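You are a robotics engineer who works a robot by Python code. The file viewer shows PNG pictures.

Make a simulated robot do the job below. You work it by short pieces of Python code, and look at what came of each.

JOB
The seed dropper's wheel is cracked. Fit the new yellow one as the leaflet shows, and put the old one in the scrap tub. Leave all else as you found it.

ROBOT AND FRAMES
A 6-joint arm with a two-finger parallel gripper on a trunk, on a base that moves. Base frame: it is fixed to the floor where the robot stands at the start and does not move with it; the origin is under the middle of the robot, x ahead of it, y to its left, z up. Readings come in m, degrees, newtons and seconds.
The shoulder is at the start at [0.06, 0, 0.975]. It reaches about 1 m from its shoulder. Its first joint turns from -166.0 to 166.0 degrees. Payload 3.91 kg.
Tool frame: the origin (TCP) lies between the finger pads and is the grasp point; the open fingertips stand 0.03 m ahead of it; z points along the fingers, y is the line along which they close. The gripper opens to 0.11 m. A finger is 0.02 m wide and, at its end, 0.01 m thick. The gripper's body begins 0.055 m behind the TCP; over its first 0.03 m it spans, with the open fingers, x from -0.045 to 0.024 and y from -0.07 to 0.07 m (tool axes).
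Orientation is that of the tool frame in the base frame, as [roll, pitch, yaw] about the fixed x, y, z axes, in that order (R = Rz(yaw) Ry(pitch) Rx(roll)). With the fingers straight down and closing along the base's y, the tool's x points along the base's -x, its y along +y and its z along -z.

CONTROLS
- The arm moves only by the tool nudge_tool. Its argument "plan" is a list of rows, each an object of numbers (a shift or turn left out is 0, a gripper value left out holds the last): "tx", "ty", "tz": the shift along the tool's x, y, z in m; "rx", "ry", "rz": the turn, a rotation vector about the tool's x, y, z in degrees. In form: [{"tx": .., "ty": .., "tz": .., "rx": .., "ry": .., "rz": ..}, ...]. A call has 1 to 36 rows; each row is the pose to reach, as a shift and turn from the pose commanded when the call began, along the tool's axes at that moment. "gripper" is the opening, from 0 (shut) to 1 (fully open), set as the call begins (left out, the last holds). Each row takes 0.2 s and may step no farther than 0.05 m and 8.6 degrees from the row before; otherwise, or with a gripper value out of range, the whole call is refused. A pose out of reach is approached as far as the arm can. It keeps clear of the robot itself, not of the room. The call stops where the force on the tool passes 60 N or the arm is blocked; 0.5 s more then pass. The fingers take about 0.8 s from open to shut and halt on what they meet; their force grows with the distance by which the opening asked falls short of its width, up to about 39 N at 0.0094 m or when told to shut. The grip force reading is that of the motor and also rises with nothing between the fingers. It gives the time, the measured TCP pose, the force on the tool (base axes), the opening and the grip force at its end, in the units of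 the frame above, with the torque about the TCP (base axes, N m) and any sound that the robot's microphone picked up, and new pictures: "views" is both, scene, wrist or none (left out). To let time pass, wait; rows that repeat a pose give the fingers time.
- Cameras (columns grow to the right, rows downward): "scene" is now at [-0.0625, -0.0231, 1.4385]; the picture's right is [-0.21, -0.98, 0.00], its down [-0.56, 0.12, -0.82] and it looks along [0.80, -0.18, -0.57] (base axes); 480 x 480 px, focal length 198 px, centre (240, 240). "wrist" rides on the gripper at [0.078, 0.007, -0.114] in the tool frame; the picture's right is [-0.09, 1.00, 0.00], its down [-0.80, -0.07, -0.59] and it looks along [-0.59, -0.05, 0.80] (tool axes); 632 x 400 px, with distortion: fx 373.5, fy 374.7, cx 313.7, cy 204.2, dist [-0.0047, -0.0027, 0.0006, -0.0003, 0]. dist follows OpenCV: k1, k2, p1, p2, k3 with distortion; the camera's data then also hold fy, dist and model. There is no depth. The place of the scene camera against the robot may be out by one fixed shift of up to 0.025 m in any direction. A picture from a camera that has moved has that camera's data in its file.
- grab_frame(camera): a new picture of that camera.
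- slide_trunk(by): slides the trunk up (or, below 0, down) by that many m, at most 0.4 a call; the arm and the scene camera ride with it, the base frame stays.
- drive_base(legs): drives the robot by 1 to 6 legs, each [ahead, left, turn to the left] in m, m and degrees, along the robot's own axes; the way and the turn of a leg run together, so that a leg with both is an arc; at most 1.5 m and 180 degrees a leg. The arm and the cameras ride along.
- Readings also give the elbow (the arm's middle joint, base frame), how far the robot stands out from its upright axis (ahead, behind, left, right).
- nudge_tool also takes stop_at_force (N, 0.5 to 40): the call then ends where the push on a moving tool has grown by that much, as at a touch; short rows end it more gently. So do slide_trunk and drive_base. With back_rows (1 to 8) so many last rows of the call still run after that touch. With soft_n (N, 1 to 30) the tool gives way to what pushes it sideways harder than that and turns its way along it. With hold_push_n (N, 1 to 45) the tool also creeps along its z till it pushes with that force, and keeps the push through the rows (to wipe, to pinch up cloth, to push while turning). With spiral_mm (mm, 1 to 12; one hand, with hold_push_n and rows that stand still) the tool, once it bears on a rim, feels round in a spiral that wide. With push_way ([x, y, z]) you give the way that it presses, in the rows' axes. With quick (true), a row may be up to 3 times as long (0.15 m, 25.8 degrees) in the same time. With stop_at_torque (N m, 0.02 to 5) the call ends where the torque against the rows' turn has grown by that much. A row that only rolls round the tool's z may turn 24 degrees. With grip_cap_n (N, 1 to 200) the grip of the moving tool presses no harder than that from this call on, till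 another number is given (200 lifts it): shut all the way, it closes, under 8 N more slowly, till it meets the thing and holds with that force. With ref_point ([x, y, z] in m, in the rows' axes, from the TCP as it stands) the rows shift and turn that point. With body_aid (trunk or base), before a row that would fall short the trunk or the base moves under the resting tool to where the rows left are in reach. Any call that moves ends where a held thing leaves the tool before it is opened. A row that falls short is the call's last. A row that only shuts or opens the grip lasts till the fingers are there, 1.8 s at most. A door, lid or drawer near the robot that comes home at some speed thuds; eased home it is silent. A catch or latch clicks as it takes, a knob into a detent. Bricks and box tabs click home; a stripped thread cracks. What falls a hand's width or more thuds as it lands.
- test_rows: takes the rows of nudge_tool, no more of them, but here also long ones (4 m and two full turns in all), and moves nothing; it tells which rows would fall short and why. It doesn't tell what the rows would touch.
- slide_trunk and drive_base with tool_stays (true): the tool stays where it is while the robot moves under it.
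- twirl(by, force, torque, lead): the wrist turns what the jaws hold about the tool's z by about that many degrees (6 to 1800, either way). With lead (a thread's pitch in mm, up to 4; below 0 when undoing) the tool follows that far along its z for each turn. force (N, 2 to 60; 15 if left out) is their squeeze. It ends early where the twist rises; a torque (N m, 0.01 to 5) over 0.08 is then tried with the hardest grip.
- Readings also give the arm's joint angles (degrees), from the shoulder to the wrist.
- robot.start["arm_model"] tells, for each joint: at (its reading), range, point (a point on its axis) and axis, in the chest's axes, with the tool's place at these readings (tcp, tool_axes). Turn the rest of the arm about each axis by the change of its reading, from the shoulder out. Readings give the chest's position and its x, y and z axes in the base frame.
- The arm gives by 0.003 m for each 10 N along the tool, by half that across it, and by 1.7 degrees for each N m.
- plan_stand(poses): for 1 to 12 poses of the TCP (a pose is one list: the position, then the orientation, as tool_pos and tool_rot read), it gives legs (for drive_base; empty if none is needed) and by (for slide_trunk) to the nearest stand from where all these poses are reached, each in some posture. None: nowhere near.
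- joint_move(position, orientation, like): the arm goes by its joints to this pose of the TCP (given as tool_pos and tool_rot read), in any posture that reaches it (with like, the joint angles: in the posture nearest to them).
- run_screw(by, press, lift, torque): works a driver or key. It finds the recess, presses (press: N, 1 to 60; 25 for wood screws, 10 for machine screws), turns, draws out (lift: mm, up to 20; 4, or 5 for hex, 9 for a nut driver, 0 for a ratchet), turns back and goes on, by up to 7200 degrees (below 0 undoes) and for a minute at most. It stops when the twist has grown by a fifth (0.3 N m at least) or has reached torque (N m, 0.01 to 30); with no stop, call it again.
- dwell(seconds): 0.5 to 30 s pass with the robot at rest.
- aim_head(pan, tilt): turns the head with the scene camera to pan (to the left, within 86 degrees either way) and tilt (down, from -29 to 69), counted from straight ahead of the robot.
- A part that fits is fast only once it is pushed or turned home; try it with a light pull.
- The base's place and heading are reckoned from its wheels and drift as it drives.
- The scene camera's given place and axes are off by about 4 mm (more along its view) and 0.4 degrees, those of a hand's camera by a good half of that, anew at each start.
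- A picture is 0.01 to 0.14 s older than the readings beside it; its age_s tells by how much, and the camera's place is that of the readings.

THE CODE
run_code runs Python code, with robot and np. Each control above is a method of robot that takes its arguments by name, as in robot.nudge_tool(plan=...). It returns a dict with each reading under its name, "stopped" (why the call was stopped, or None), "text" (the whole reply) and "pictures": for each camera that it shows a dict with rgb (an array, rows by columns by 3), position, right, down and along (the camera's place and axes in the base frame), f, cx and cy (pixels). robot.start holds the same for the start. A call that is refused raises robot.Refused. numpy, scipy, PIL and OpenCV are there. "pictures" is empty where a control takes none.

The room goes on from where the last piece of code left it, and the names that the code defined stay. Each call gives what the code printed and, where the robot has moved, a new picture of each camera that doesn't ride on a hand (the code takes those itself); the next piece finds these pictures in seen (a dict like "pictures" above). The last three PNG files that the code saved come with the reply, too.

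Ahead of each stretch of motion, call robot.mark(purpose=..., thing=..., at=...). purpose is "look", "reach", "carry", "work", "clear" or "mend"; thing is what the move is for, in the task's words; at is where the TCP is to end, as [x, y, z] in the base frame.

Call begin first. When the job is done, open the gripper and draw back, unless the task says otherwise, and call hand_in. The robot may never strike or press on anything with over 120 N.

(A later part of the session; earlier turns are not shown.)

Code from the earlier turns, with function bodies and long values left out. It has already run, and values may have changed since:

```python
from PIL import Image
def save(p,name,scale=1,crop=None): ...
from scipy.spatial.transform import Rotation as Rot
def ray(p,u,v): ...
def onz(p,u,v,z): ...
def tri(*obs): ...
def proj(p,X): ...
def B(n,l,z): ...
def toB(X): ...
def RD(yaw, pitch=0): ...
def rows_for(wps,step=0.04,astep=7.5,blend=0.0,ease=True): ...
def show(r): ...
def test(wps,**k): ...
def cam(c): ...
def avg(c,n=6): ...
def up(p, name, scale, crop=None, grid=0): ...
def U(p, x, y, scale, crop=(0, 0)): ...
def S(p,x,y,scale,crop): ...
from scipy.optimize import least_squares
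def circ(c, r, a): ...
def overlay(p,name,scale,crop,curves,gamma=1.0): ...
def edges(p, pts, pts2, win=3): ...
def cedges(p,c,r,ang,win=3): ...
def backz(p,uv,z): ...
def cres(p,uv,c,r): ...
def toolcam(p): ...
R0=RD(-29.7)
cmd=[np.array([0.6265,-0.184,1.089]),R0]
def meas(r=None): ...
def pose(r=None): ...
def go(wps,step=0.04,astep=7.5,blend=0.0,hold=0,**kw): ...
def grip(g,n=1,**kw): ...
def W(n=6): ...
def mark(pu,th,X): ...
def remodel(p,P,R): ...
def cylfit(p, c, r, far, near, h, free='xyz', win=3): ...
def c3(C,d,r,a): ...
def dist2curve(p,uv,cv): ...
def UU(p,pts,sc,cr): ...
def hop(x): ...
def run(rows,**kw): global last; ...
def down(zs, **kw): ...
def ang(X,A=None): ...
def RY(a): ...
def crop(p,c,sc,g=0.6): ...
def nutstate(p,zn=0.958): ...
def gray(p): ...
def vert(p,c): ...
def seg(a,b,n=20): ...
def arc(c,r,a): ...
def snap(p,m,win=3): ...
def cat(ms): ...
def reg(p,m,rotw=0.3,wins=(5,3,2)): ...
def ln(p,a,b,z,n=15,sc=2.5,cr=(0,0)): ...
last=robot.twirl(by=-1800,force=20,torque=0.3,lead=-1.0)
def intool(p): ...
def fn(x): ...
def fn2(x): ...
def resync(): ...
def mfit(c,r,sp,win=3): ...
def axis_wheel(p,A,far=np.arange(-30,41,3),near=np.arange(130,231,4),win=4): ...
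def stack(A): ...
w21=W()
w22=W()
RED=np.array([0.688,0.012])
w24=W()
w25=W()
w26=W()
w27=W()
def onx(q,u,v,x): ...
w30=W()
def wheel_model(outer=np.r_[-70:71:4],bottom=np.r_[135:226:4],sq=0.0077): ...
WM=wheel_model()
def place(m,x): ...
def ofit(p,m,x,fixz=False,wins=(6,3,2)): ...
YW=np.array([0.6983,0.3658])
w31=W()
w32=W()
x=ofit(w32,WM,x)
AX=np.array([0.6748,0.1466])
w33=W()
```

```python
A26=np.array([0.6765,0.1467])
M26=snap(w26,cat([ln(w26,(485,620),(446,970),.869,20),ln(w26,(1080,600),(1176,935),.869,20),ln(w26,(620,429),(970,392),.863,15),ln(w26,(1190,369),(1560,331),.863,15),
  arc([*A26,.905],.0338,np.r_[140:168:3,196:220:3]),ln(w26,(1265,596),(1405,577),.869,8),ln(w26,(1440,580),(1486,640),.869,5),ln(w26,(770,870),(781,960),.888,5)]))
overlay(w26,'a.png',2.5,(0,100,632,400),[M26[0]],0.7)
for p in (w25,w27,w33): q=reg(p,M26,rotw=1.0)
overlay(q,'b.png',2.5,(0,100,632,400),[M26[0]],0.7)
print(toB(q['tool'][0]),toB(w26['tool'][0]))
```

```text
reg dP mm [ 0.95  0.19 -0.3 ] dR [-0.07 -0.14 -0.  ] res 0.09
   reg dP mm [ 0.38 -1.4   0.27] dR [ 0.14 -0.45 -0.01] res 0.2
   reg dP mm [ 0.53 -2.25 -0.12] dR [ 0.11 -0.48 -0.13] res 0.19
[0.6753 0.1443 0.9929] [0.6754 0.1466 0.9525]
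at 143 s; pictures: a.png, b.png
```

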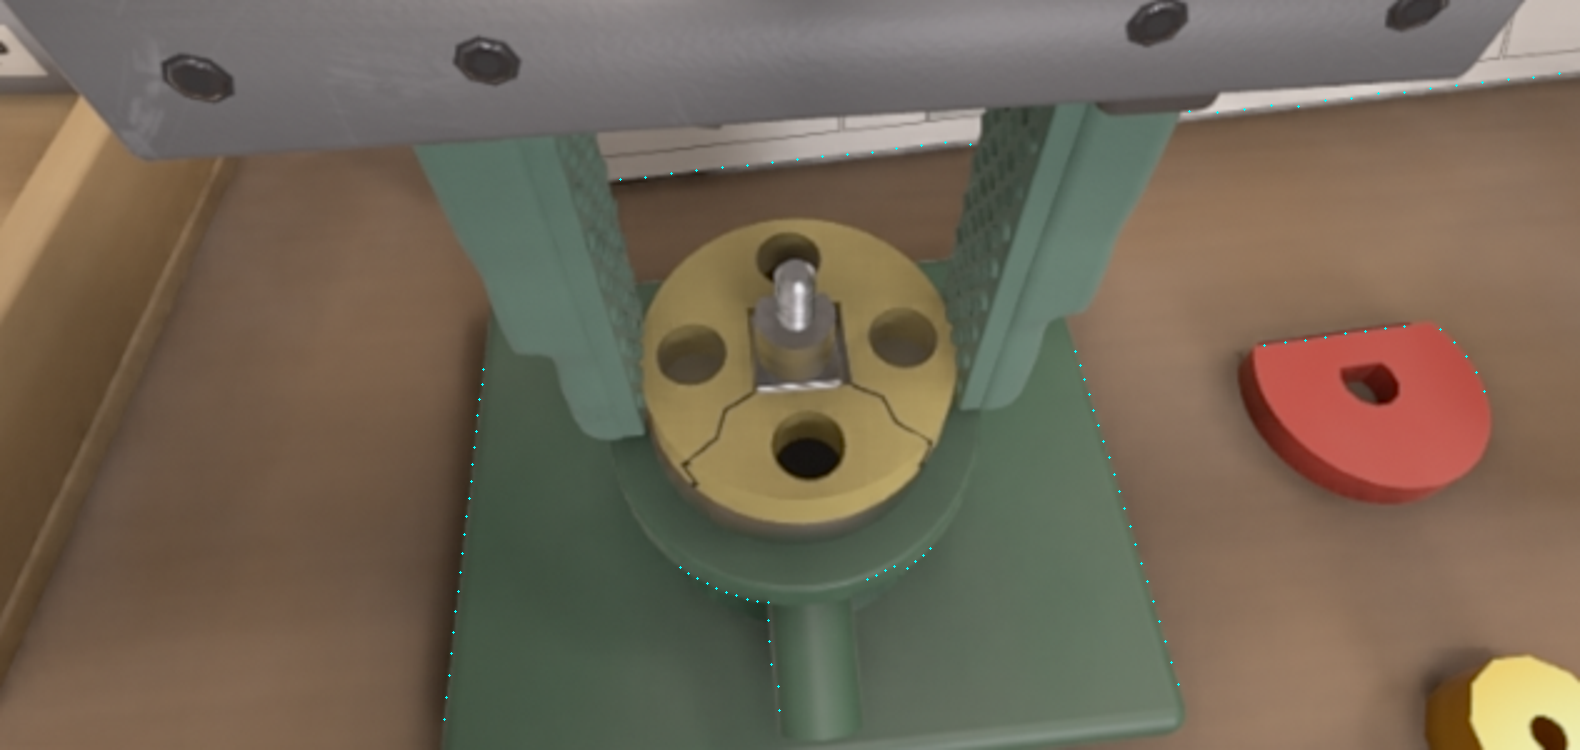

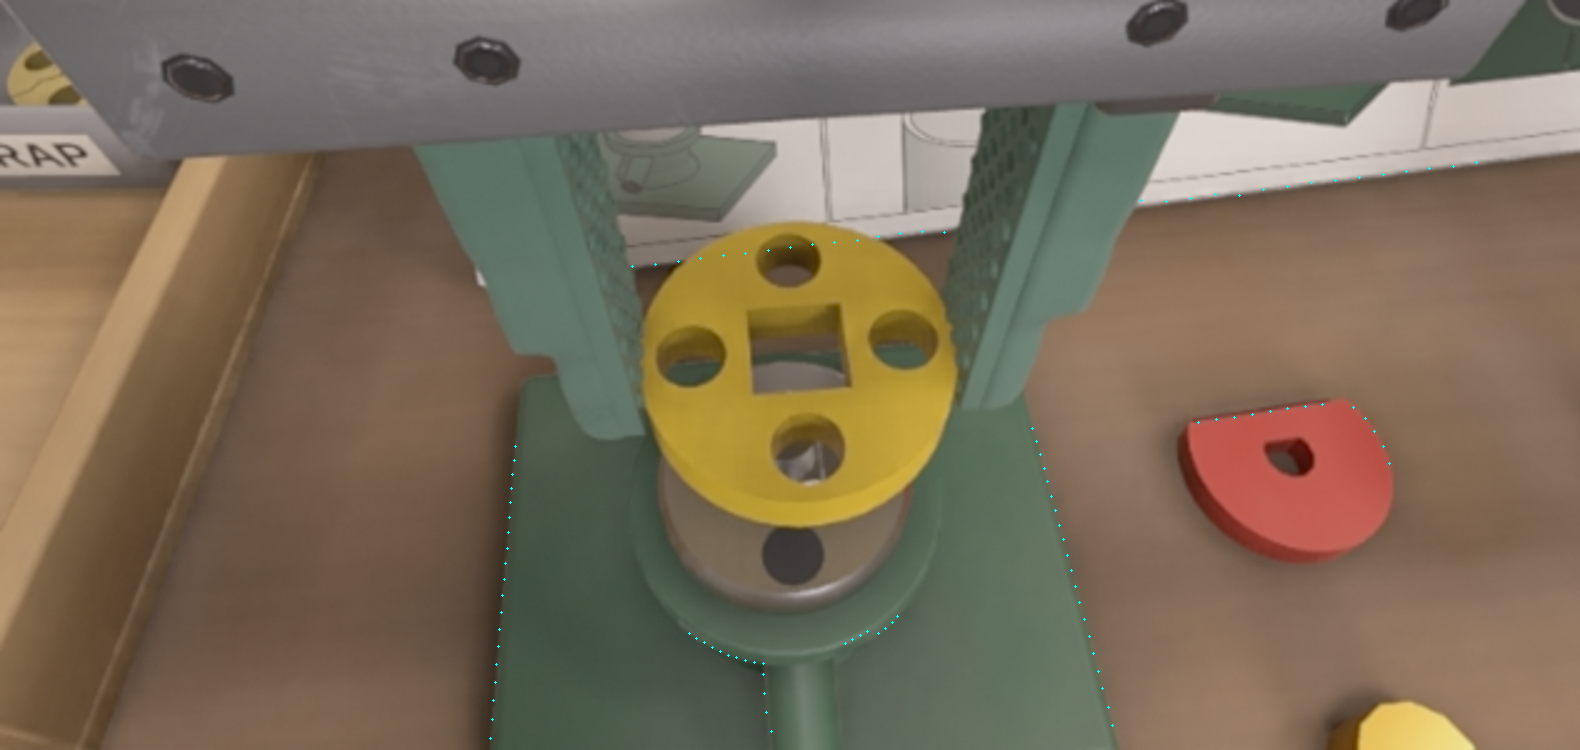

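```python
def path(pts,R=None,**kw):
    p0,Rr=pose(); rows=[]
    for i,X in enumerate(pts):
        t=Rr.inv().apply(B(*X)-p0); a=np.zeros(3) if R is None else (Rr.inv()*R).as_rotvec(degrees=True)
        rows.append(dict(tx=float(t[0]),ty=float(t[1]),tz=float(t[2]),rx=float(a[0]),ry=float(a[1]),rz=float(a[2])))
    return run(rows,**kw)
def tip(q,dz=0.03): return toB(q['tool'][0]+q['tool'][1].apply([0,0,dz]))
goal=tip(w26)[:2]+[0.0005,0.0]
e=goal-tip(q)[:2]; print(e); A=AX+e
path([[*A,z] for z in (0.988,0.983,0.978,0.974,0.970,0.966)],stop_at_force=4)
w34=W(); q=reg(w34,M26,rotw=1.0); print('err mm',(goal-tip(q)[:2])*1e3,tip(q)); up(w34,'a.png',6,(210,170,440,360))
```

```text
[0.0004 0.0022]
{'stopped': None, 't': 144.4, 'tool_pos': [0.66, -0.2063, 0.9651], 'tool_rot': [-179.9, 0.1, 150.2], 'ft_force': [0.5, -1.0, -0.3], 'ft_torque': [-0.04, -0.06, -0.01], 'width': 0.0502, 'grasp_force': 27.6, 'joint angles': [30.3, 30.8, 0.0, 84.5, -0.2, 64.5, -0.2]}
    {"joints allow a turn about the tool's z of": [170.0, -170.0]}
   cmd [0.6752 0.1488 0.966 ] meas-cmd mm [ 0.4 -1.  -0.9] deg [-0.1 -0.1 -0.1] F [ 0.9 -0.6 -0.3]
   cam given-model mm [-1.3 -1.5 -0.7]
   reg dP mm [ 1.66 -1.48 -0.63] dR [ 0.06 -0.39 -0.19] res 0.11
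err mm [-1.0759 -0.7451] [0.677  0.1474 0.9354]
at 144 s; pictures: scene, a.png
```

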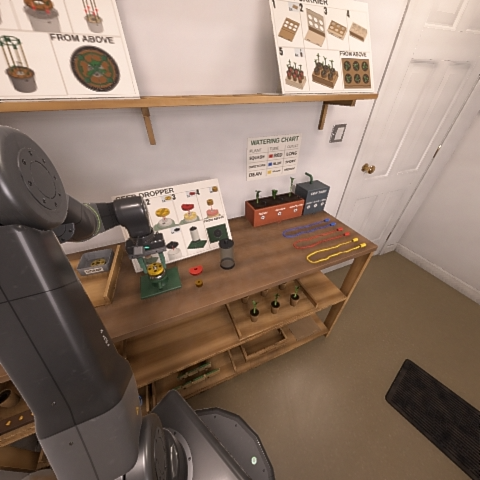

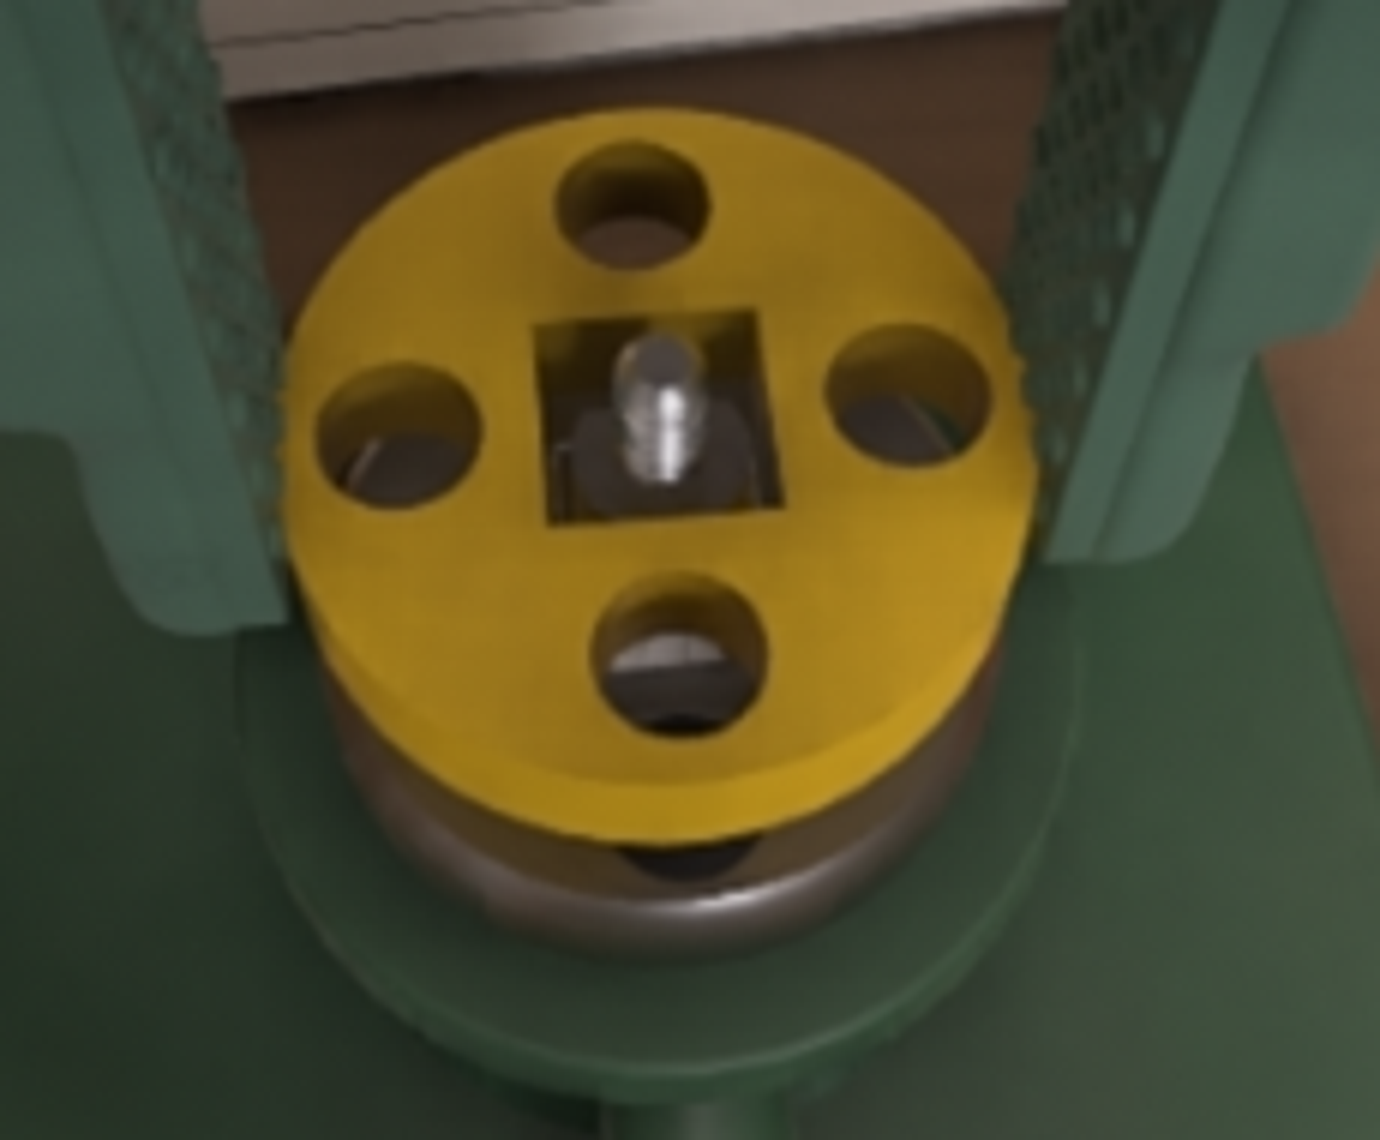

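```python
e=goal-tip(q)[:2]; A=A+e*[0.9,1.1]
mark('work','new yellow wheel',B(*A,0.952))
path([[*A,z] for z in (0.965,0.963,0.961,0.959,0.957,0.955,0.953,0.951,0.9495,0.948)],R=RY(0.25),stop_at_force=7)
w35=W(); q=reg(w35,M26,rotw=1.0); print('err mm',(goal-tip(q)[:2])*1e3,tip(q),tip(w26)); up(w35,'a.png',6,(210,170,440,360))
ofit(q,WM,[0.6756,0.1468,tip(q)[2]+0.009,0.3])
```

```text
{'stopped': "stopped in row 7: the force on the tool changed by as much as was asked; the commanded pose now lies on the row's line, as far along as the tool got", 't': 146.2, 'tool_pos': [0.6582, -0.2055, 0.9619], 'tool_rot': [-179.9, 0.1, 150.7], 'ft_force': [1.4, -0.7, -0.2], 'ft_torque': [-0.03, -0.04, -0.03], 'width': 0.0502, 'grasp_force': 27.3, 'joint angles': [30.3, 31.0, 0.0, 85.2, -0.2, 63.6, -0.7]}
    {"joints allow a turn about the tool's z of": [170.0, -170.0], 'stopped in row 7': "the force on the tool changed by as much as was asked; the commanded pose now lies on the row's line, as far along as the tool got"}
   cmd [0.6742 0.148  0.948 ] meas-cmd mm [-0.6 -0.4 13.9] deg [-0.1  -0.1   0.15] F [ 1.6  0.1 -0.2]
   cmd reset [0.6742 0.148  0.9605]
   cam given-model mm [-2.1 -1.1 -0.1]
   reg dP mm [ 1.08 -0.48 -0.76] dR [ 0.06 -0.33  0.04] res 0.1
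err mm [ 0.5028 -0.9239] [0.6754 0.1475 0.9298] [0.6754 0.1466 0.9225]
   fit [0.675  0.1477 0.9394 0.4193] res 0.19
at 146 s; pictures: scene, a.png
```

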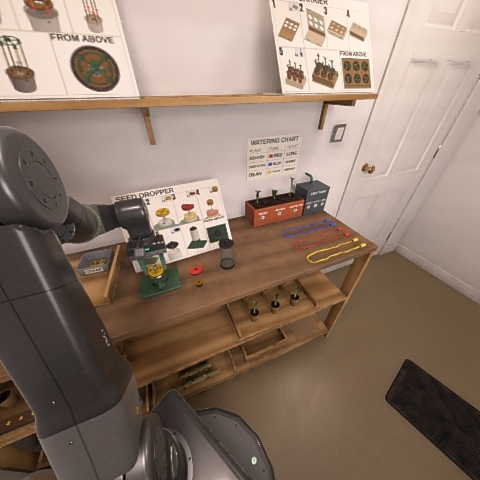

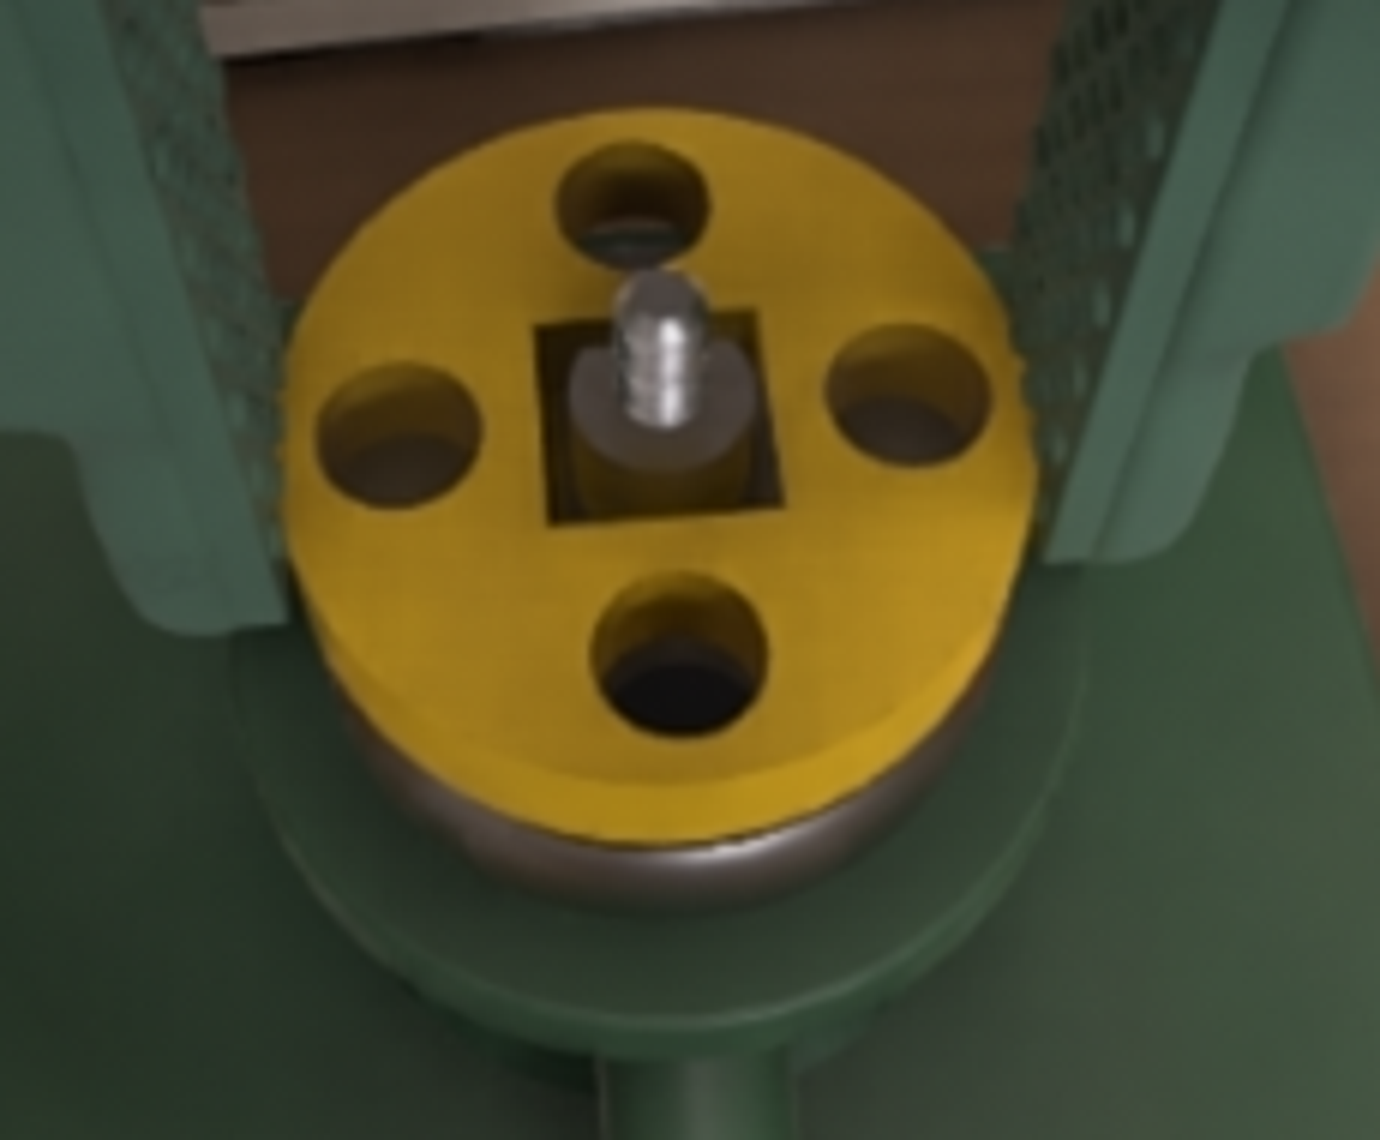

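```python
A=A+[0.0004,-0.0011]
path([[*A,z] for z in (0.9608,0.9598,0.958,0.956,0.954,0.952,0.950,0.9485,0.947)],stop_at_force=7)
w36=W(); q=reg(w36,M26,rotw=1.0); print('err mm',(goal-tip(q)[:2])*1e3,tip(q),tip(w26)); up(w36,'a.png',6,(210,170,440,360))
ofit(q,WM,[0.6756,0.1468,tip(q)[2]+0.009,0.3])
```

```text
{'stopped': "stopped in row 9: the force on the tool changed by as much as was asked; the commanded pose now lies on the row's line, as far along as the tool got", 't': 148.5, 'tool_pos': [0.6588, -0.2069, 0.9516], 'tool_rot': [-179.9, 0.1, 150.7], 'ft_force': [-0.8, 1.5, 0.6], 'ft_torque': [0.0, 0.0, 0.01], 'width': 0.0502, 'grasp_force': 27.4, 'joint angles': [30.4, 31.7, 0.0, 85.5, -0.1, 62.6, -0.8]}
    {"joints allow a turn about the tool's z of": [170.0, -170.0], 'stopped in row 9': "the force on the tool changed by as much as was asked; the commanded pose now lies on the row's line, as far along as the tool got"}
   cmd [0.6746 0.1469 0.947 ] meas-cmd mm [ 0.2 -0.2  4.6] deg [-0.1  -0.1   0.15] F [-1.4  0.9  0.6]
   cmd reset [0.6746 0.1469 0.9511]
   cam given-model mm [-1.8  0.4  0.8]
   reg dP mm [ 1.22 -0.44  0.71] dR [ 0.08 -0.2   0.04] res 0.1
err mm [0.0292 0.1204] [0.6759 0.1465 0.9219] [0.6754 0.1466 0.9225]
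   fit [0.6755 0.1467 0.9315 0.4388] res 0.1
at 148 s; pictures: scene, a.png
```

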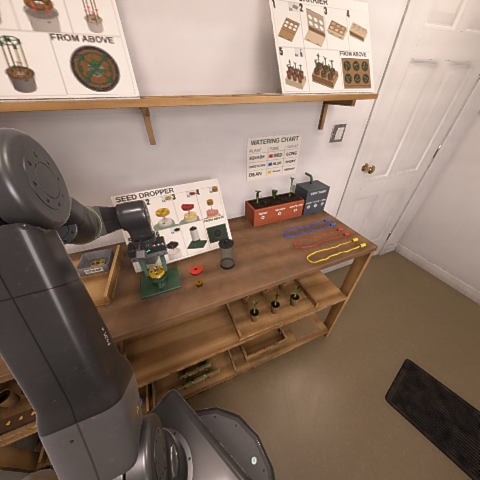

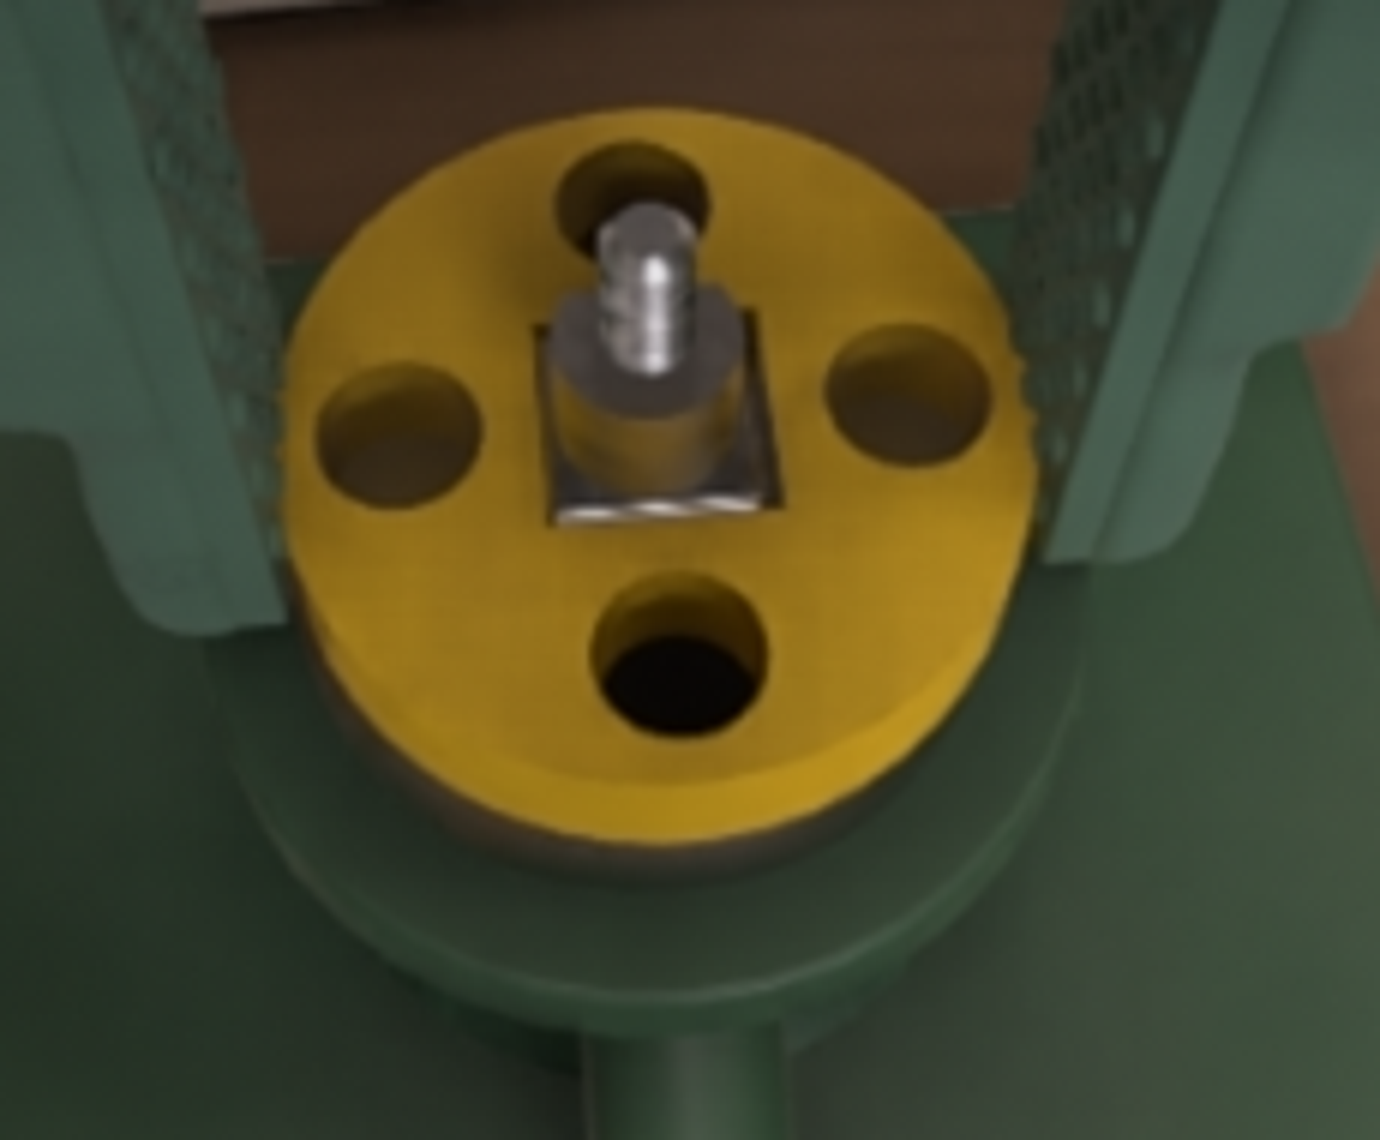

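```python
def red_model(hole=True):
    ms=[arc([0,0,0],0.026,np.r_[64:76:3,-76:-63:3]),arc([0,0,-0.010],0.026,np.r_[132:229:3]),seg(B(0.013,-0.020,0),B(0.013,0.020,0),20)]
    if hole: ms+=[arc([0,0,0],0.0065,np.r_[70:291:12]),seg(B(0.0042,-0.0035,0),B(0.0042,0.0035,0),6)]
    return cat(ms)
RM=red_model()
xr22=ofit(w22,RM,[0.6736,0.1465,0.975,3.3]); print(xr22[:3]-toB(w22['tool'][0]))
xr24=ofit(w24,RM,[0.6884,0.0123,0.870,3.3])
mark('clear','new yellow wheel',B(*A,0.99))
grip(0.6,1)
w37=W(); 
mark('reach','red plate',B(*RED,0.8915))
go([(B(*A,1.003),R0),(B(0.68,0.07,1.0),RY(1)),(B(*RED,0.95),RY(2.5)),(B(*RED,0.8925),RY(2.5))],step=0.028,blend=0.016)
w38=W(); x=ofit(w38,RM,xr24); overlay(w38,'a.png',5,(190,170,460,360),[place(RM,x)[0]]); print(x[:3]-toB(cmd[0]))
```

```text
fit [0.6744 0.1461 0.9739 3.734 ] res 0.28
[ 0.0012 -0.0001 -0.0226]
   fit [0.6892 0.0119 0.8689 3.386 ] res 0.19
{'stopped': None, 't': 149.0, 'tool_pos': [0.659, -0.207, 0.9519], 'tool_rot': [-179.9, 0.0, 150.7], 'ft_force': [0.9, 0.4, 0.3], 'ft_torque': [-0.01, 0.04, -0.01], 'width': 0.0664, 'grasp_force': 0.0, 'joint angles': [30.4, 31.7, 0.0, 85.4, -0.1, 62.8, -0.8]}
    {'mean force': [-0.1, 0.2, -0.16], "joints allow a turn about the tool's z of": [170.0, -170.0]}
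   cmd [0.6746 0.1469 0.9511] meas-cmd mm [ 0.4 -0.2  0.8] deg [-0.1  -0.    0.15] F [0.6 0.8 0.3]
   cam given-model mm [-1.4  0.4  1.1]
{'stopped': None, 't': 151.7, 'tool_pos': [0.6036, -0.3298, 0.8924], 'tool_rot': [-180.0, 0.2, 153.0], 'ft_force': [-0.4, 1.1, -0.8], 'ft_torque': [0.0, 0.01, -0.01], 'width': 0.0664, 'grasp_force': 0.0, 'joint angles': [45.4, 41.6, 0.0, 79.8, 0.1, 58.4, -18.3]}
    {"joints allow a turn about the tool's z of": [190.0, -150.0]}
   cmd [0.688  0.012  0.8925] meas-cmd mm [-0.3  0.6 -0.1] deg [ 0.01 -0.2   0.2 ] F [-0.9  0.8 -0.8]
   cam given-model mm [-3.6 -1.4  1.8]
   fit [0.6888 0.0117 0.8689 3.3768] res 0.19
[ 0.0008 -0.0003 -0.0236]
at 152 s; pictures: scene, a.png
```

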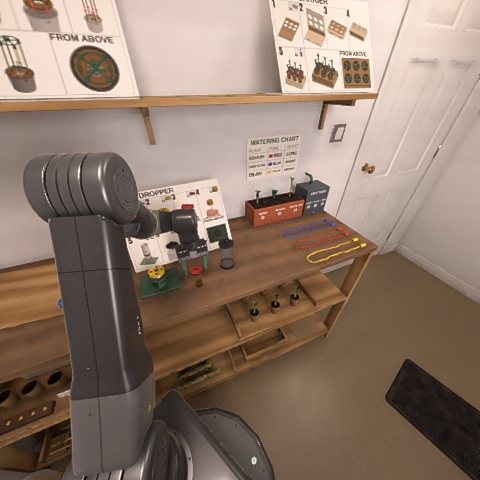

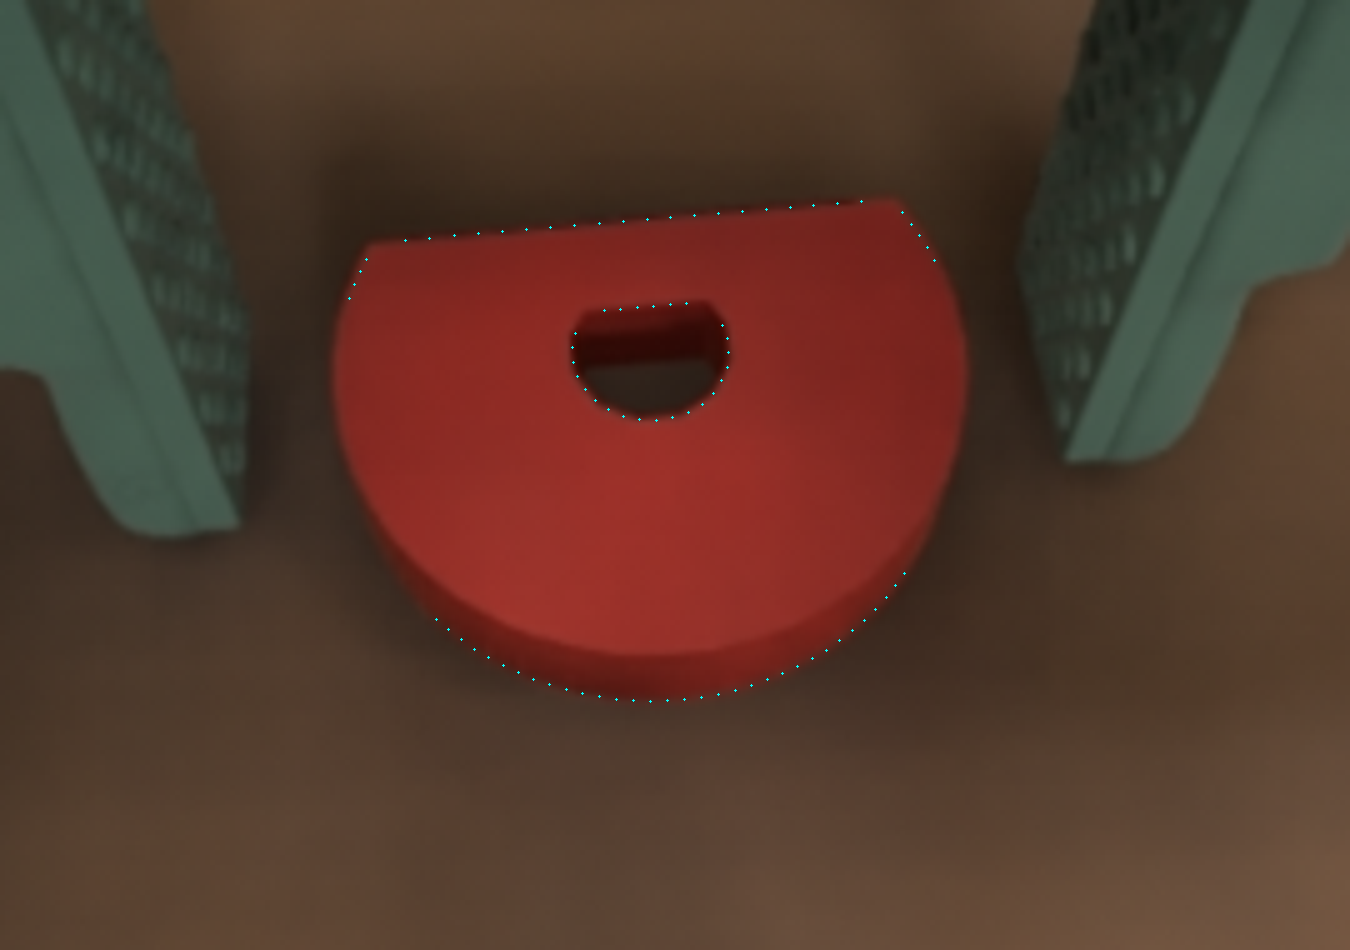

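```python
go([(B(*RED,0.8915),RY(2.5))],hold=4,gripper=0.0,grip_cap_n=30)
AX=np.array([0.6740,0.1462])
mark('carry','red plate',B(*AX,0.9615))
if 0.048<last['width']<0.053:
    go([(B(*RED,0.95),RY(2.5)),(B(0.68,0.07,1.003),RY(1)),(B(*AX,1.0),R0),(B(*AX,0.987),R0)],step=0.028,blend=0.012)
w39=W()
A21=np.array([0.6736,0.1465])
q21=reg(w21,(M26[0][:-18],M26[1][:-18]),rotw=1.0)
MS=cat([(M26[0][:-18],M26[1][:-18]),(M26[0][-5:],M26[1][-5:])])
M21=snap(q21,MS,2)
q=reg(w39,M21,rotw=1.0)
x21=ofit(q21,red_model(False),[0.6755,0.1465,0.939,3.7])
x39=ofit(q,RM,[tip(q)[0]+.001,tip(q)[1],tip(q)[2]+0.0074,0.9]); ofit(q,red_model(False),x39)
overlay(q,'a.png',2.5,(0,100,632,400),[M21[0],place(RM,x39)[0]],0.7); overlay(q21,'b.png',2.5,(0,100,632,400),[M21[0],place(RM,x21)[0]],0.7)
print(tip(q),tip(q21))
```

```text
{'stopped': None, 't': 152.9, 'tool_pos': [0.6025, -0.3309, 0.8906], 'tool_rot': [180.0, 0.0, 153.0], 'ft_force': [0.3, 0.7, -0.4], 'ft_torque': [0.0, 0.0, 0.02], 'width': 0.05, 'grasp_force': 27.5, 'joint angles': [45.5, 41.9, 0.0, 79.6, 0.1, 58.5, -18.3]}
    {'mean force': [0.52, 0.12, 0.01], "joints allow a turn about the tool's z of": [190.0, -150.0]}
   cmd [0.688  0.012  0.8915] meas-cmd mm [-0.7 -0.9 -0.9] deg [0.  0.  0.2] F [-0.1  0.8 -0.4]
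{'stopped': None, 't': 155.2, 'tool_pos': [0.6556, -0.2079, 0.9875], 'tool_rot': [179.9, 0.3, 150.5], 'ft_force': [0.1, 0.3, 0.0], 'ft_torque': [0.01, -0.02, 0.0], 'width': 0.0497, 'grasp_force': 27.1, 'joint angles': [30.8, 29.2, 0.0, 83.1, 0.1, 67.4, -1.2]}
    {"joints allow a turn about the tool's z of": [170.0, -170.0]}
   cmd [0.674  0.1462 0.987 ] meas-cmd mm [-1.5 -2.   0.5] deg [ 0.1 -0.3  0.2] F [-0.1  0.3  0. ]
   cam given-model mm [-1.8 -3.7  0.5]
   reg dP mm [2.1  0.1  0.77] dR [ 0.36 -0.2  -0.07] res 0.11
   reg dP mm [ 1.06 -1.75  0.23] dR [ 0.15 -0.64  0.16] res 0.18
   fit [0.6696 0.1482 0.9498 3.5613] res 0.6
   fit [0.6761 0.1445 0.9657 0.8469] res 0.21
   fit [0.6761 0.1445 0.9655 0.7847] res 0.2
[0.6754 0.1445 0.9572] [0.6754 0.1465 0.9323]
at 155 s; pictures: scene, a.png, b.png
```

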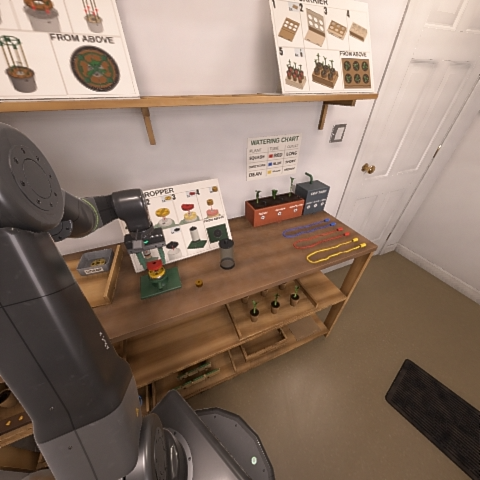

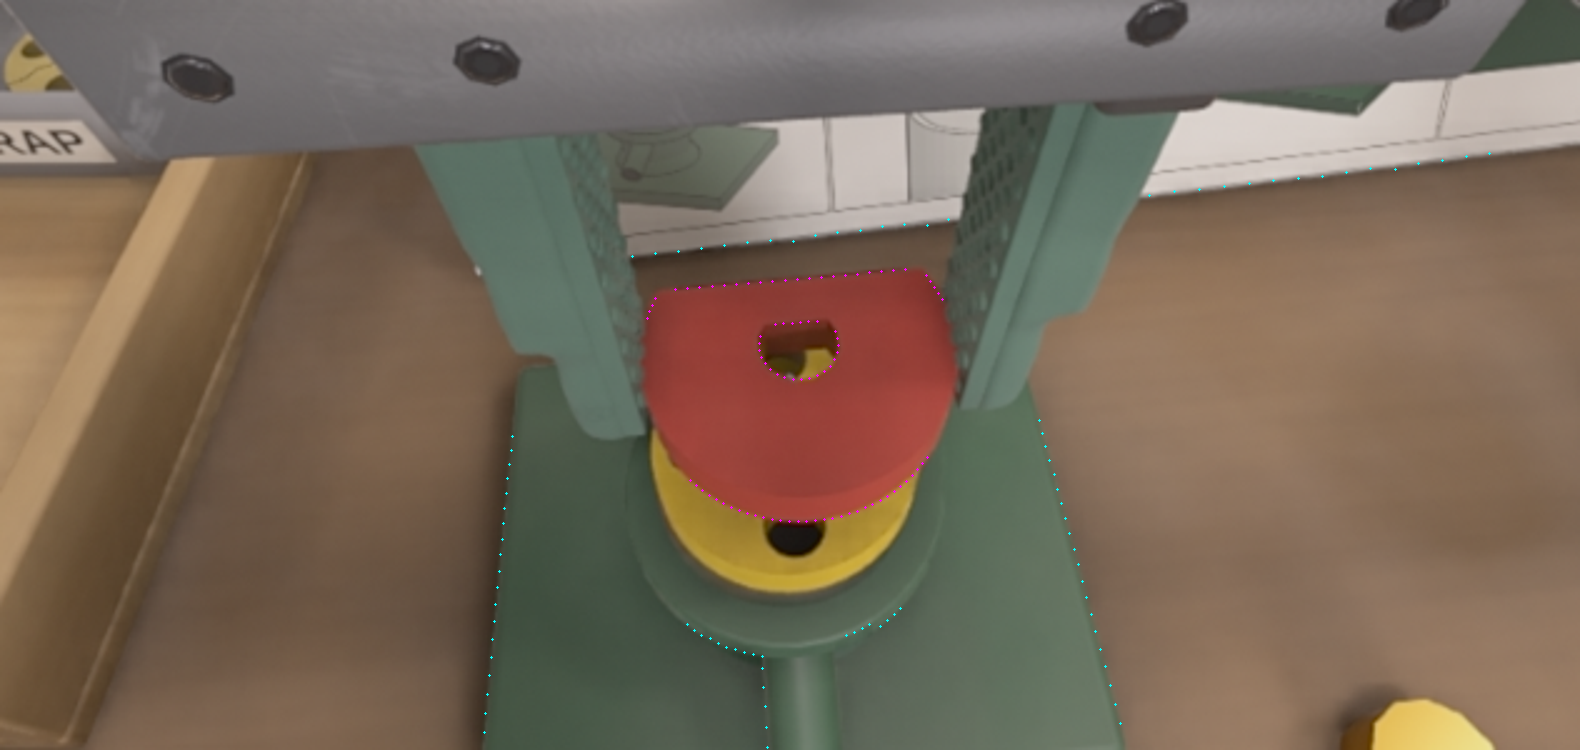

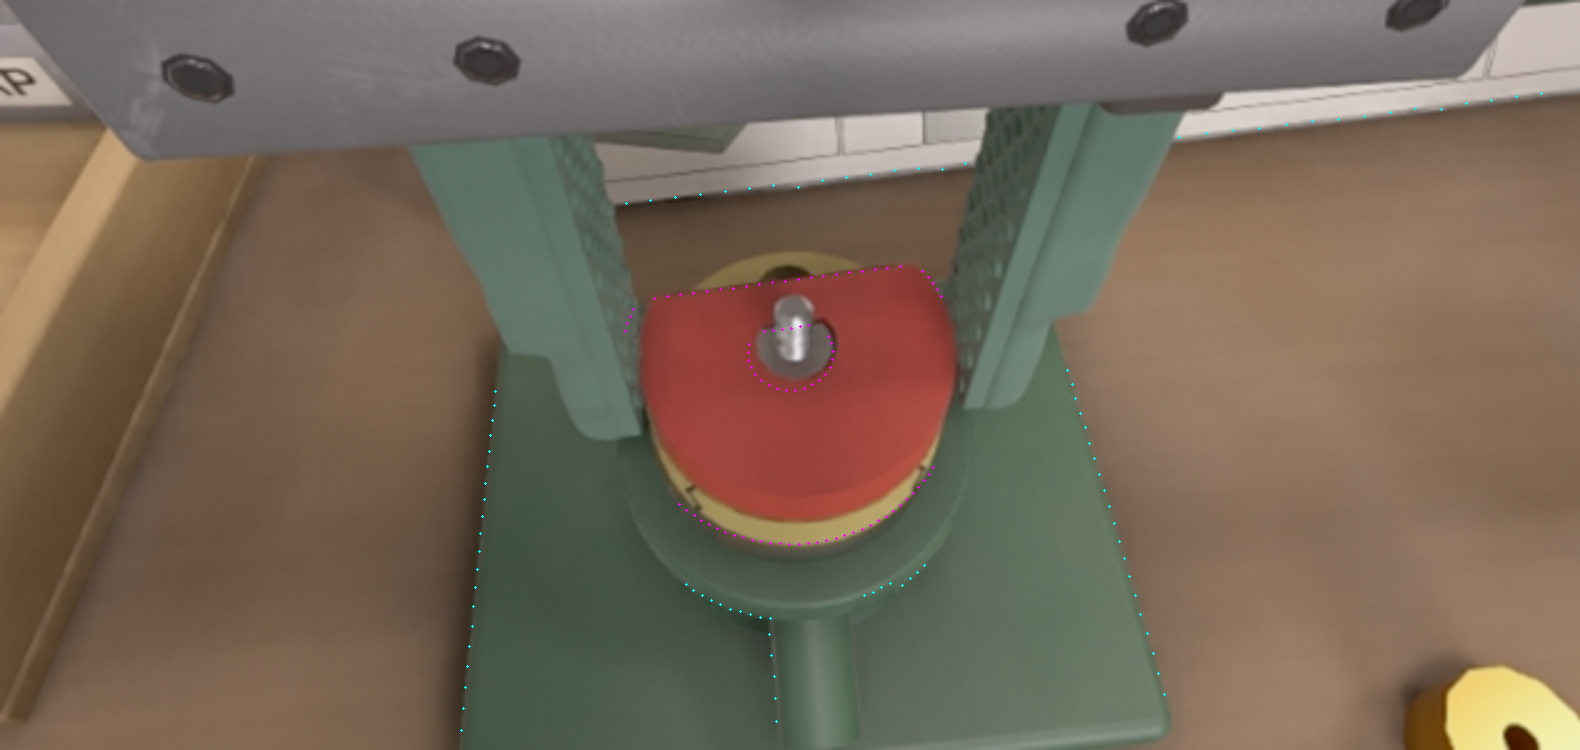

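```python
x21=ofit(q21,red_model(False),[0.6762,0.1468,0.9405,3.7],wins=(2,2))
sh=cylfit(q21,[0.6765,0.147,0.9405],0.0062,np.arange(75,286,8),[],0,'xyr',2); print('shaft',sh)
q36=reg(w36,M21,rotw=1.0); print('shaft36',cylfit(q36,[0.6765,0.147,0.9405],0.0062,np.arange(70,291,8),[],0,'xyr',2))
q35=reg(w35,M21,rotw=1.0); s35=cylfit(q35,[0.6765,0.147,0.9405],0.0062,np.arange(70,291,8),[],0,'xyr',2); print('shaft35',s35)
for xy in [(590,348),(730,341)]: print(toB(onz(*U(q35,*xy,6,(210,170)),0.9405))-s35[0])
ho=cylfit(q,x39[:3],0.0065,np.arange(75,286,8),[],0,'xyr',2); print('hole',ho,ho[0]-tip(q))
Image.fromarray(np.hstack([crop(p,(295,212,345,260),10) for p in (w21,w35,w39)])).save('a.png')
```

```text
fit [0.6756 0.1468 0.9416 2.7339] res 0.2
shaft (array([0.6761, 0.1471, 0.9405]), np.float64(0.006188665935166099), 0.046)
   reg dP mm [ 1.22 -0.42  0.75] dR [ 0.06 -0.19 -0.02] res 0.11
shaft36 (array([0.6764, 0.147 , 0.9405]), np.float64(0.006503829281741261), 0.106)
   reg dP mm [ 1.08 -0.41 -0.73] dR [ 0.01 -0.31  0.04] res 0.1
shaft35 (array([0.6762, 0.1472, 0.9405]), np.float64(0.006387130340992483), 0.047)
[0.0036 0.0047 0.    ]
[ 0.0034 -0.005   0.    ]
hole (array([0.6762, 0.1444, 0.9657]), np.float64(0.0065684019658821665), 0.085) [ 0.0008 -0.0001  0.0085]
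at 155 s; pictures: a.png
```

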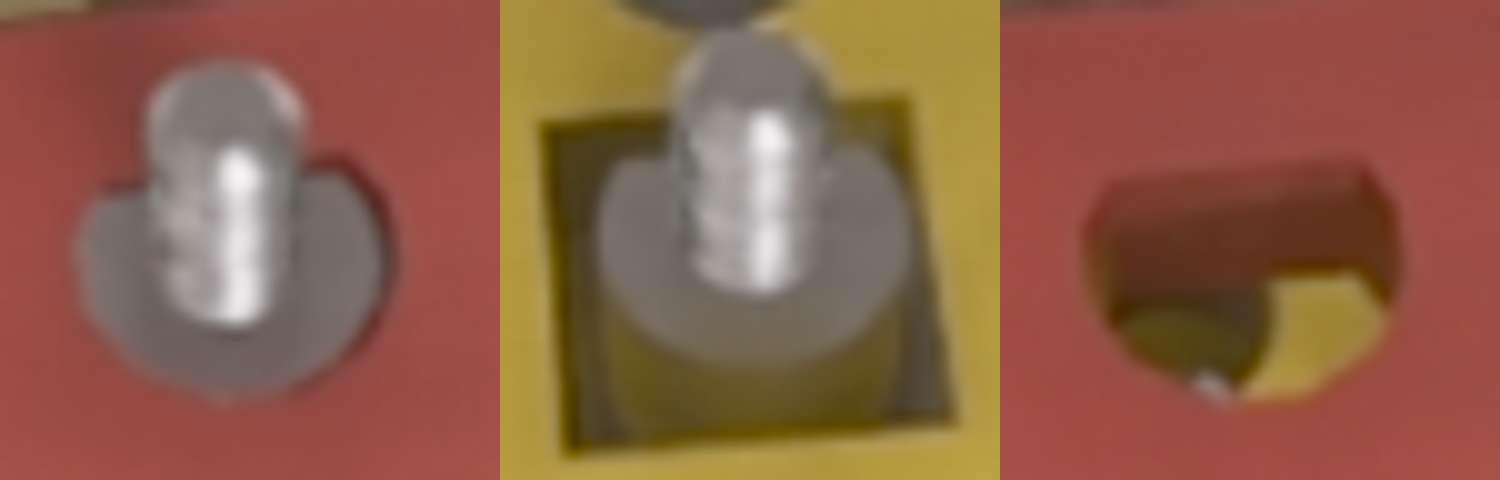

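```python
goal=np.array([0.6754,0.1472])
A=AX+[-0.0003,0.0021]
path([[*A,z] for z in (0.985,0.981,0.977,0.974)],R=RY(-0.4),stop_at_force=4)
w40=W(); q=reg(w40,M21,rotw=1.0); print('err mm',(goal-tip(q)[:2])*1e3,tip(q),tip(q21)); up(w40,'a.png',6,(210,170,440,360))
```

```text
{'stopped': None, 't': 156.3, 'tool_pos': [0.6582, -0.2053, 0.9745], 'tool_rot': [179.8, 0.2, 150.0], 'ft_force': [0.8, -0.4, -0.1], 'ft_torque': [-0.01, 0.01, -0.02], 'width': 0.0497, 'grasp_force': 26.6, 'joint angles': [30.4, 29.9, 0.0, 84.2, 0.1, 65.7, -0.3]}
    {"joints allow a turn about the tool's z of": [170.0, -170.0]}
   cmd [0.6737 0.1483 0.974 ] meas-cmd mm [-0.2 -0.5  0.5] deg [ 0.2 -0.2  0.1] F [ 0.9  0.  -0.1]
   cam given-model mm [-2.4 -0.1  1.4]
   reg dP mm [ 0.77 -0.54  0.49] dR [ 0.32 -0.43  0.08] res 0.1
err mm [ 0.7078 -0.7277] [0.6747 0.1479 0.9445] [0.6754 0.1465 0.9323]
at 156 s; pictures: scene, a.png
```

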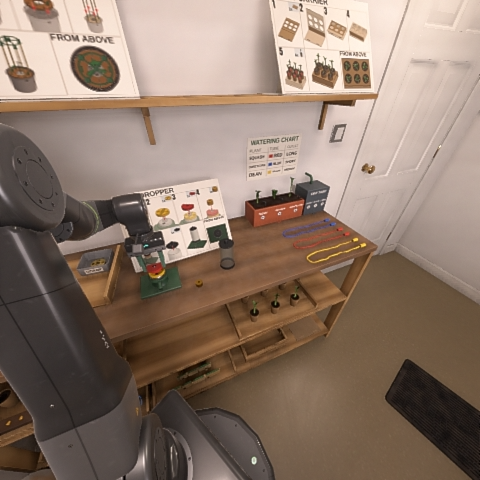

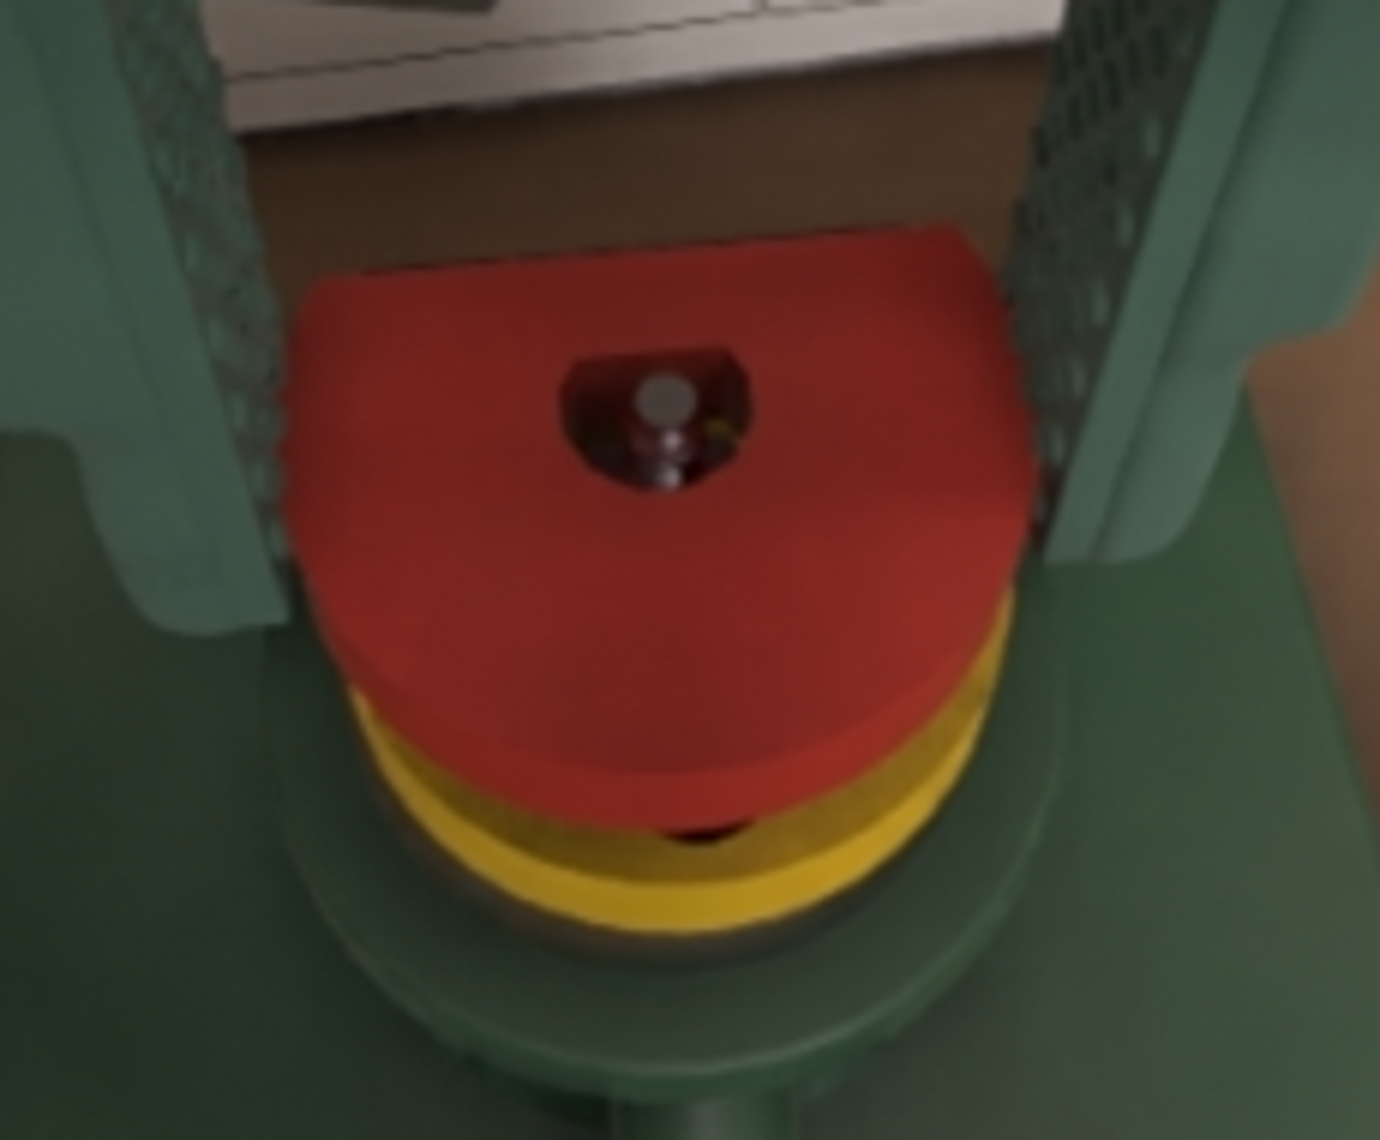

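```python
A=A+[0.0007,-0.0009]
mark('work','red plate',B(*A,0.961))
path([[*A,z] for z in (0.9735,0.972,0.970,0.968,0.966,0.964,0.962,0.960,0.9585,0.957)],stop_at_force=6)
w41=W(); q=reg(w41,M21,rotw=1.0); print('err mm',(goal-tip(q)[:2])*1e3,tip(q),tip(q21)); up(w41,'a.png',6,(210,170,440,360))
```

```text
{'stopped': "stopped in row 10: the force on the tool changed by as much as was asked; the commanded pose now lies on the row's line, as far along as the tool got", 't': 158.8, 'tool_pos': [0.6587, -0.2058, 0.9612], 'tool_rot': [179.8, 0.2, 150.0], 'ft_force': [-0.6, -0.1, -0.9], 'ft_torque': [0.0, -0.01, 0.03], 'width': 0.0497, 'grasp_force': 26.7, 'joint angles': [30.6, 31.0, 0.0, 84.9, 0.2, 63.9, -0.4]}
    {"joints allow a turn about the tool's z of": [170.0, -170.0], 'stopped in row 10': "the force on the tool changed by as much as was asked; the commanded pose now lies on the row's line, as far along as the tool got"}
   cmd [0.6744 0.1474 0.957 ] meas-cmd mm [-0.3  0.2  4.2] deg [ 0.2 -0.2  0.1] F [-0.5 -0.4 -0.9]
   cmd reset [0.6744 0.1474 0.9612]
   cam given-model mm [-1.8 -1.6  1.2]
   reg dP mm [ 1.28 -0.96  0.15] dR [ 0.32 -0.39  0.02] res 0.1
err mm [-0.479   0.5981] [0.6759 0.1466 0.9313] [0.6754 0.1465 0.9323]
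at 159 s; pictures: scene, a.png
```

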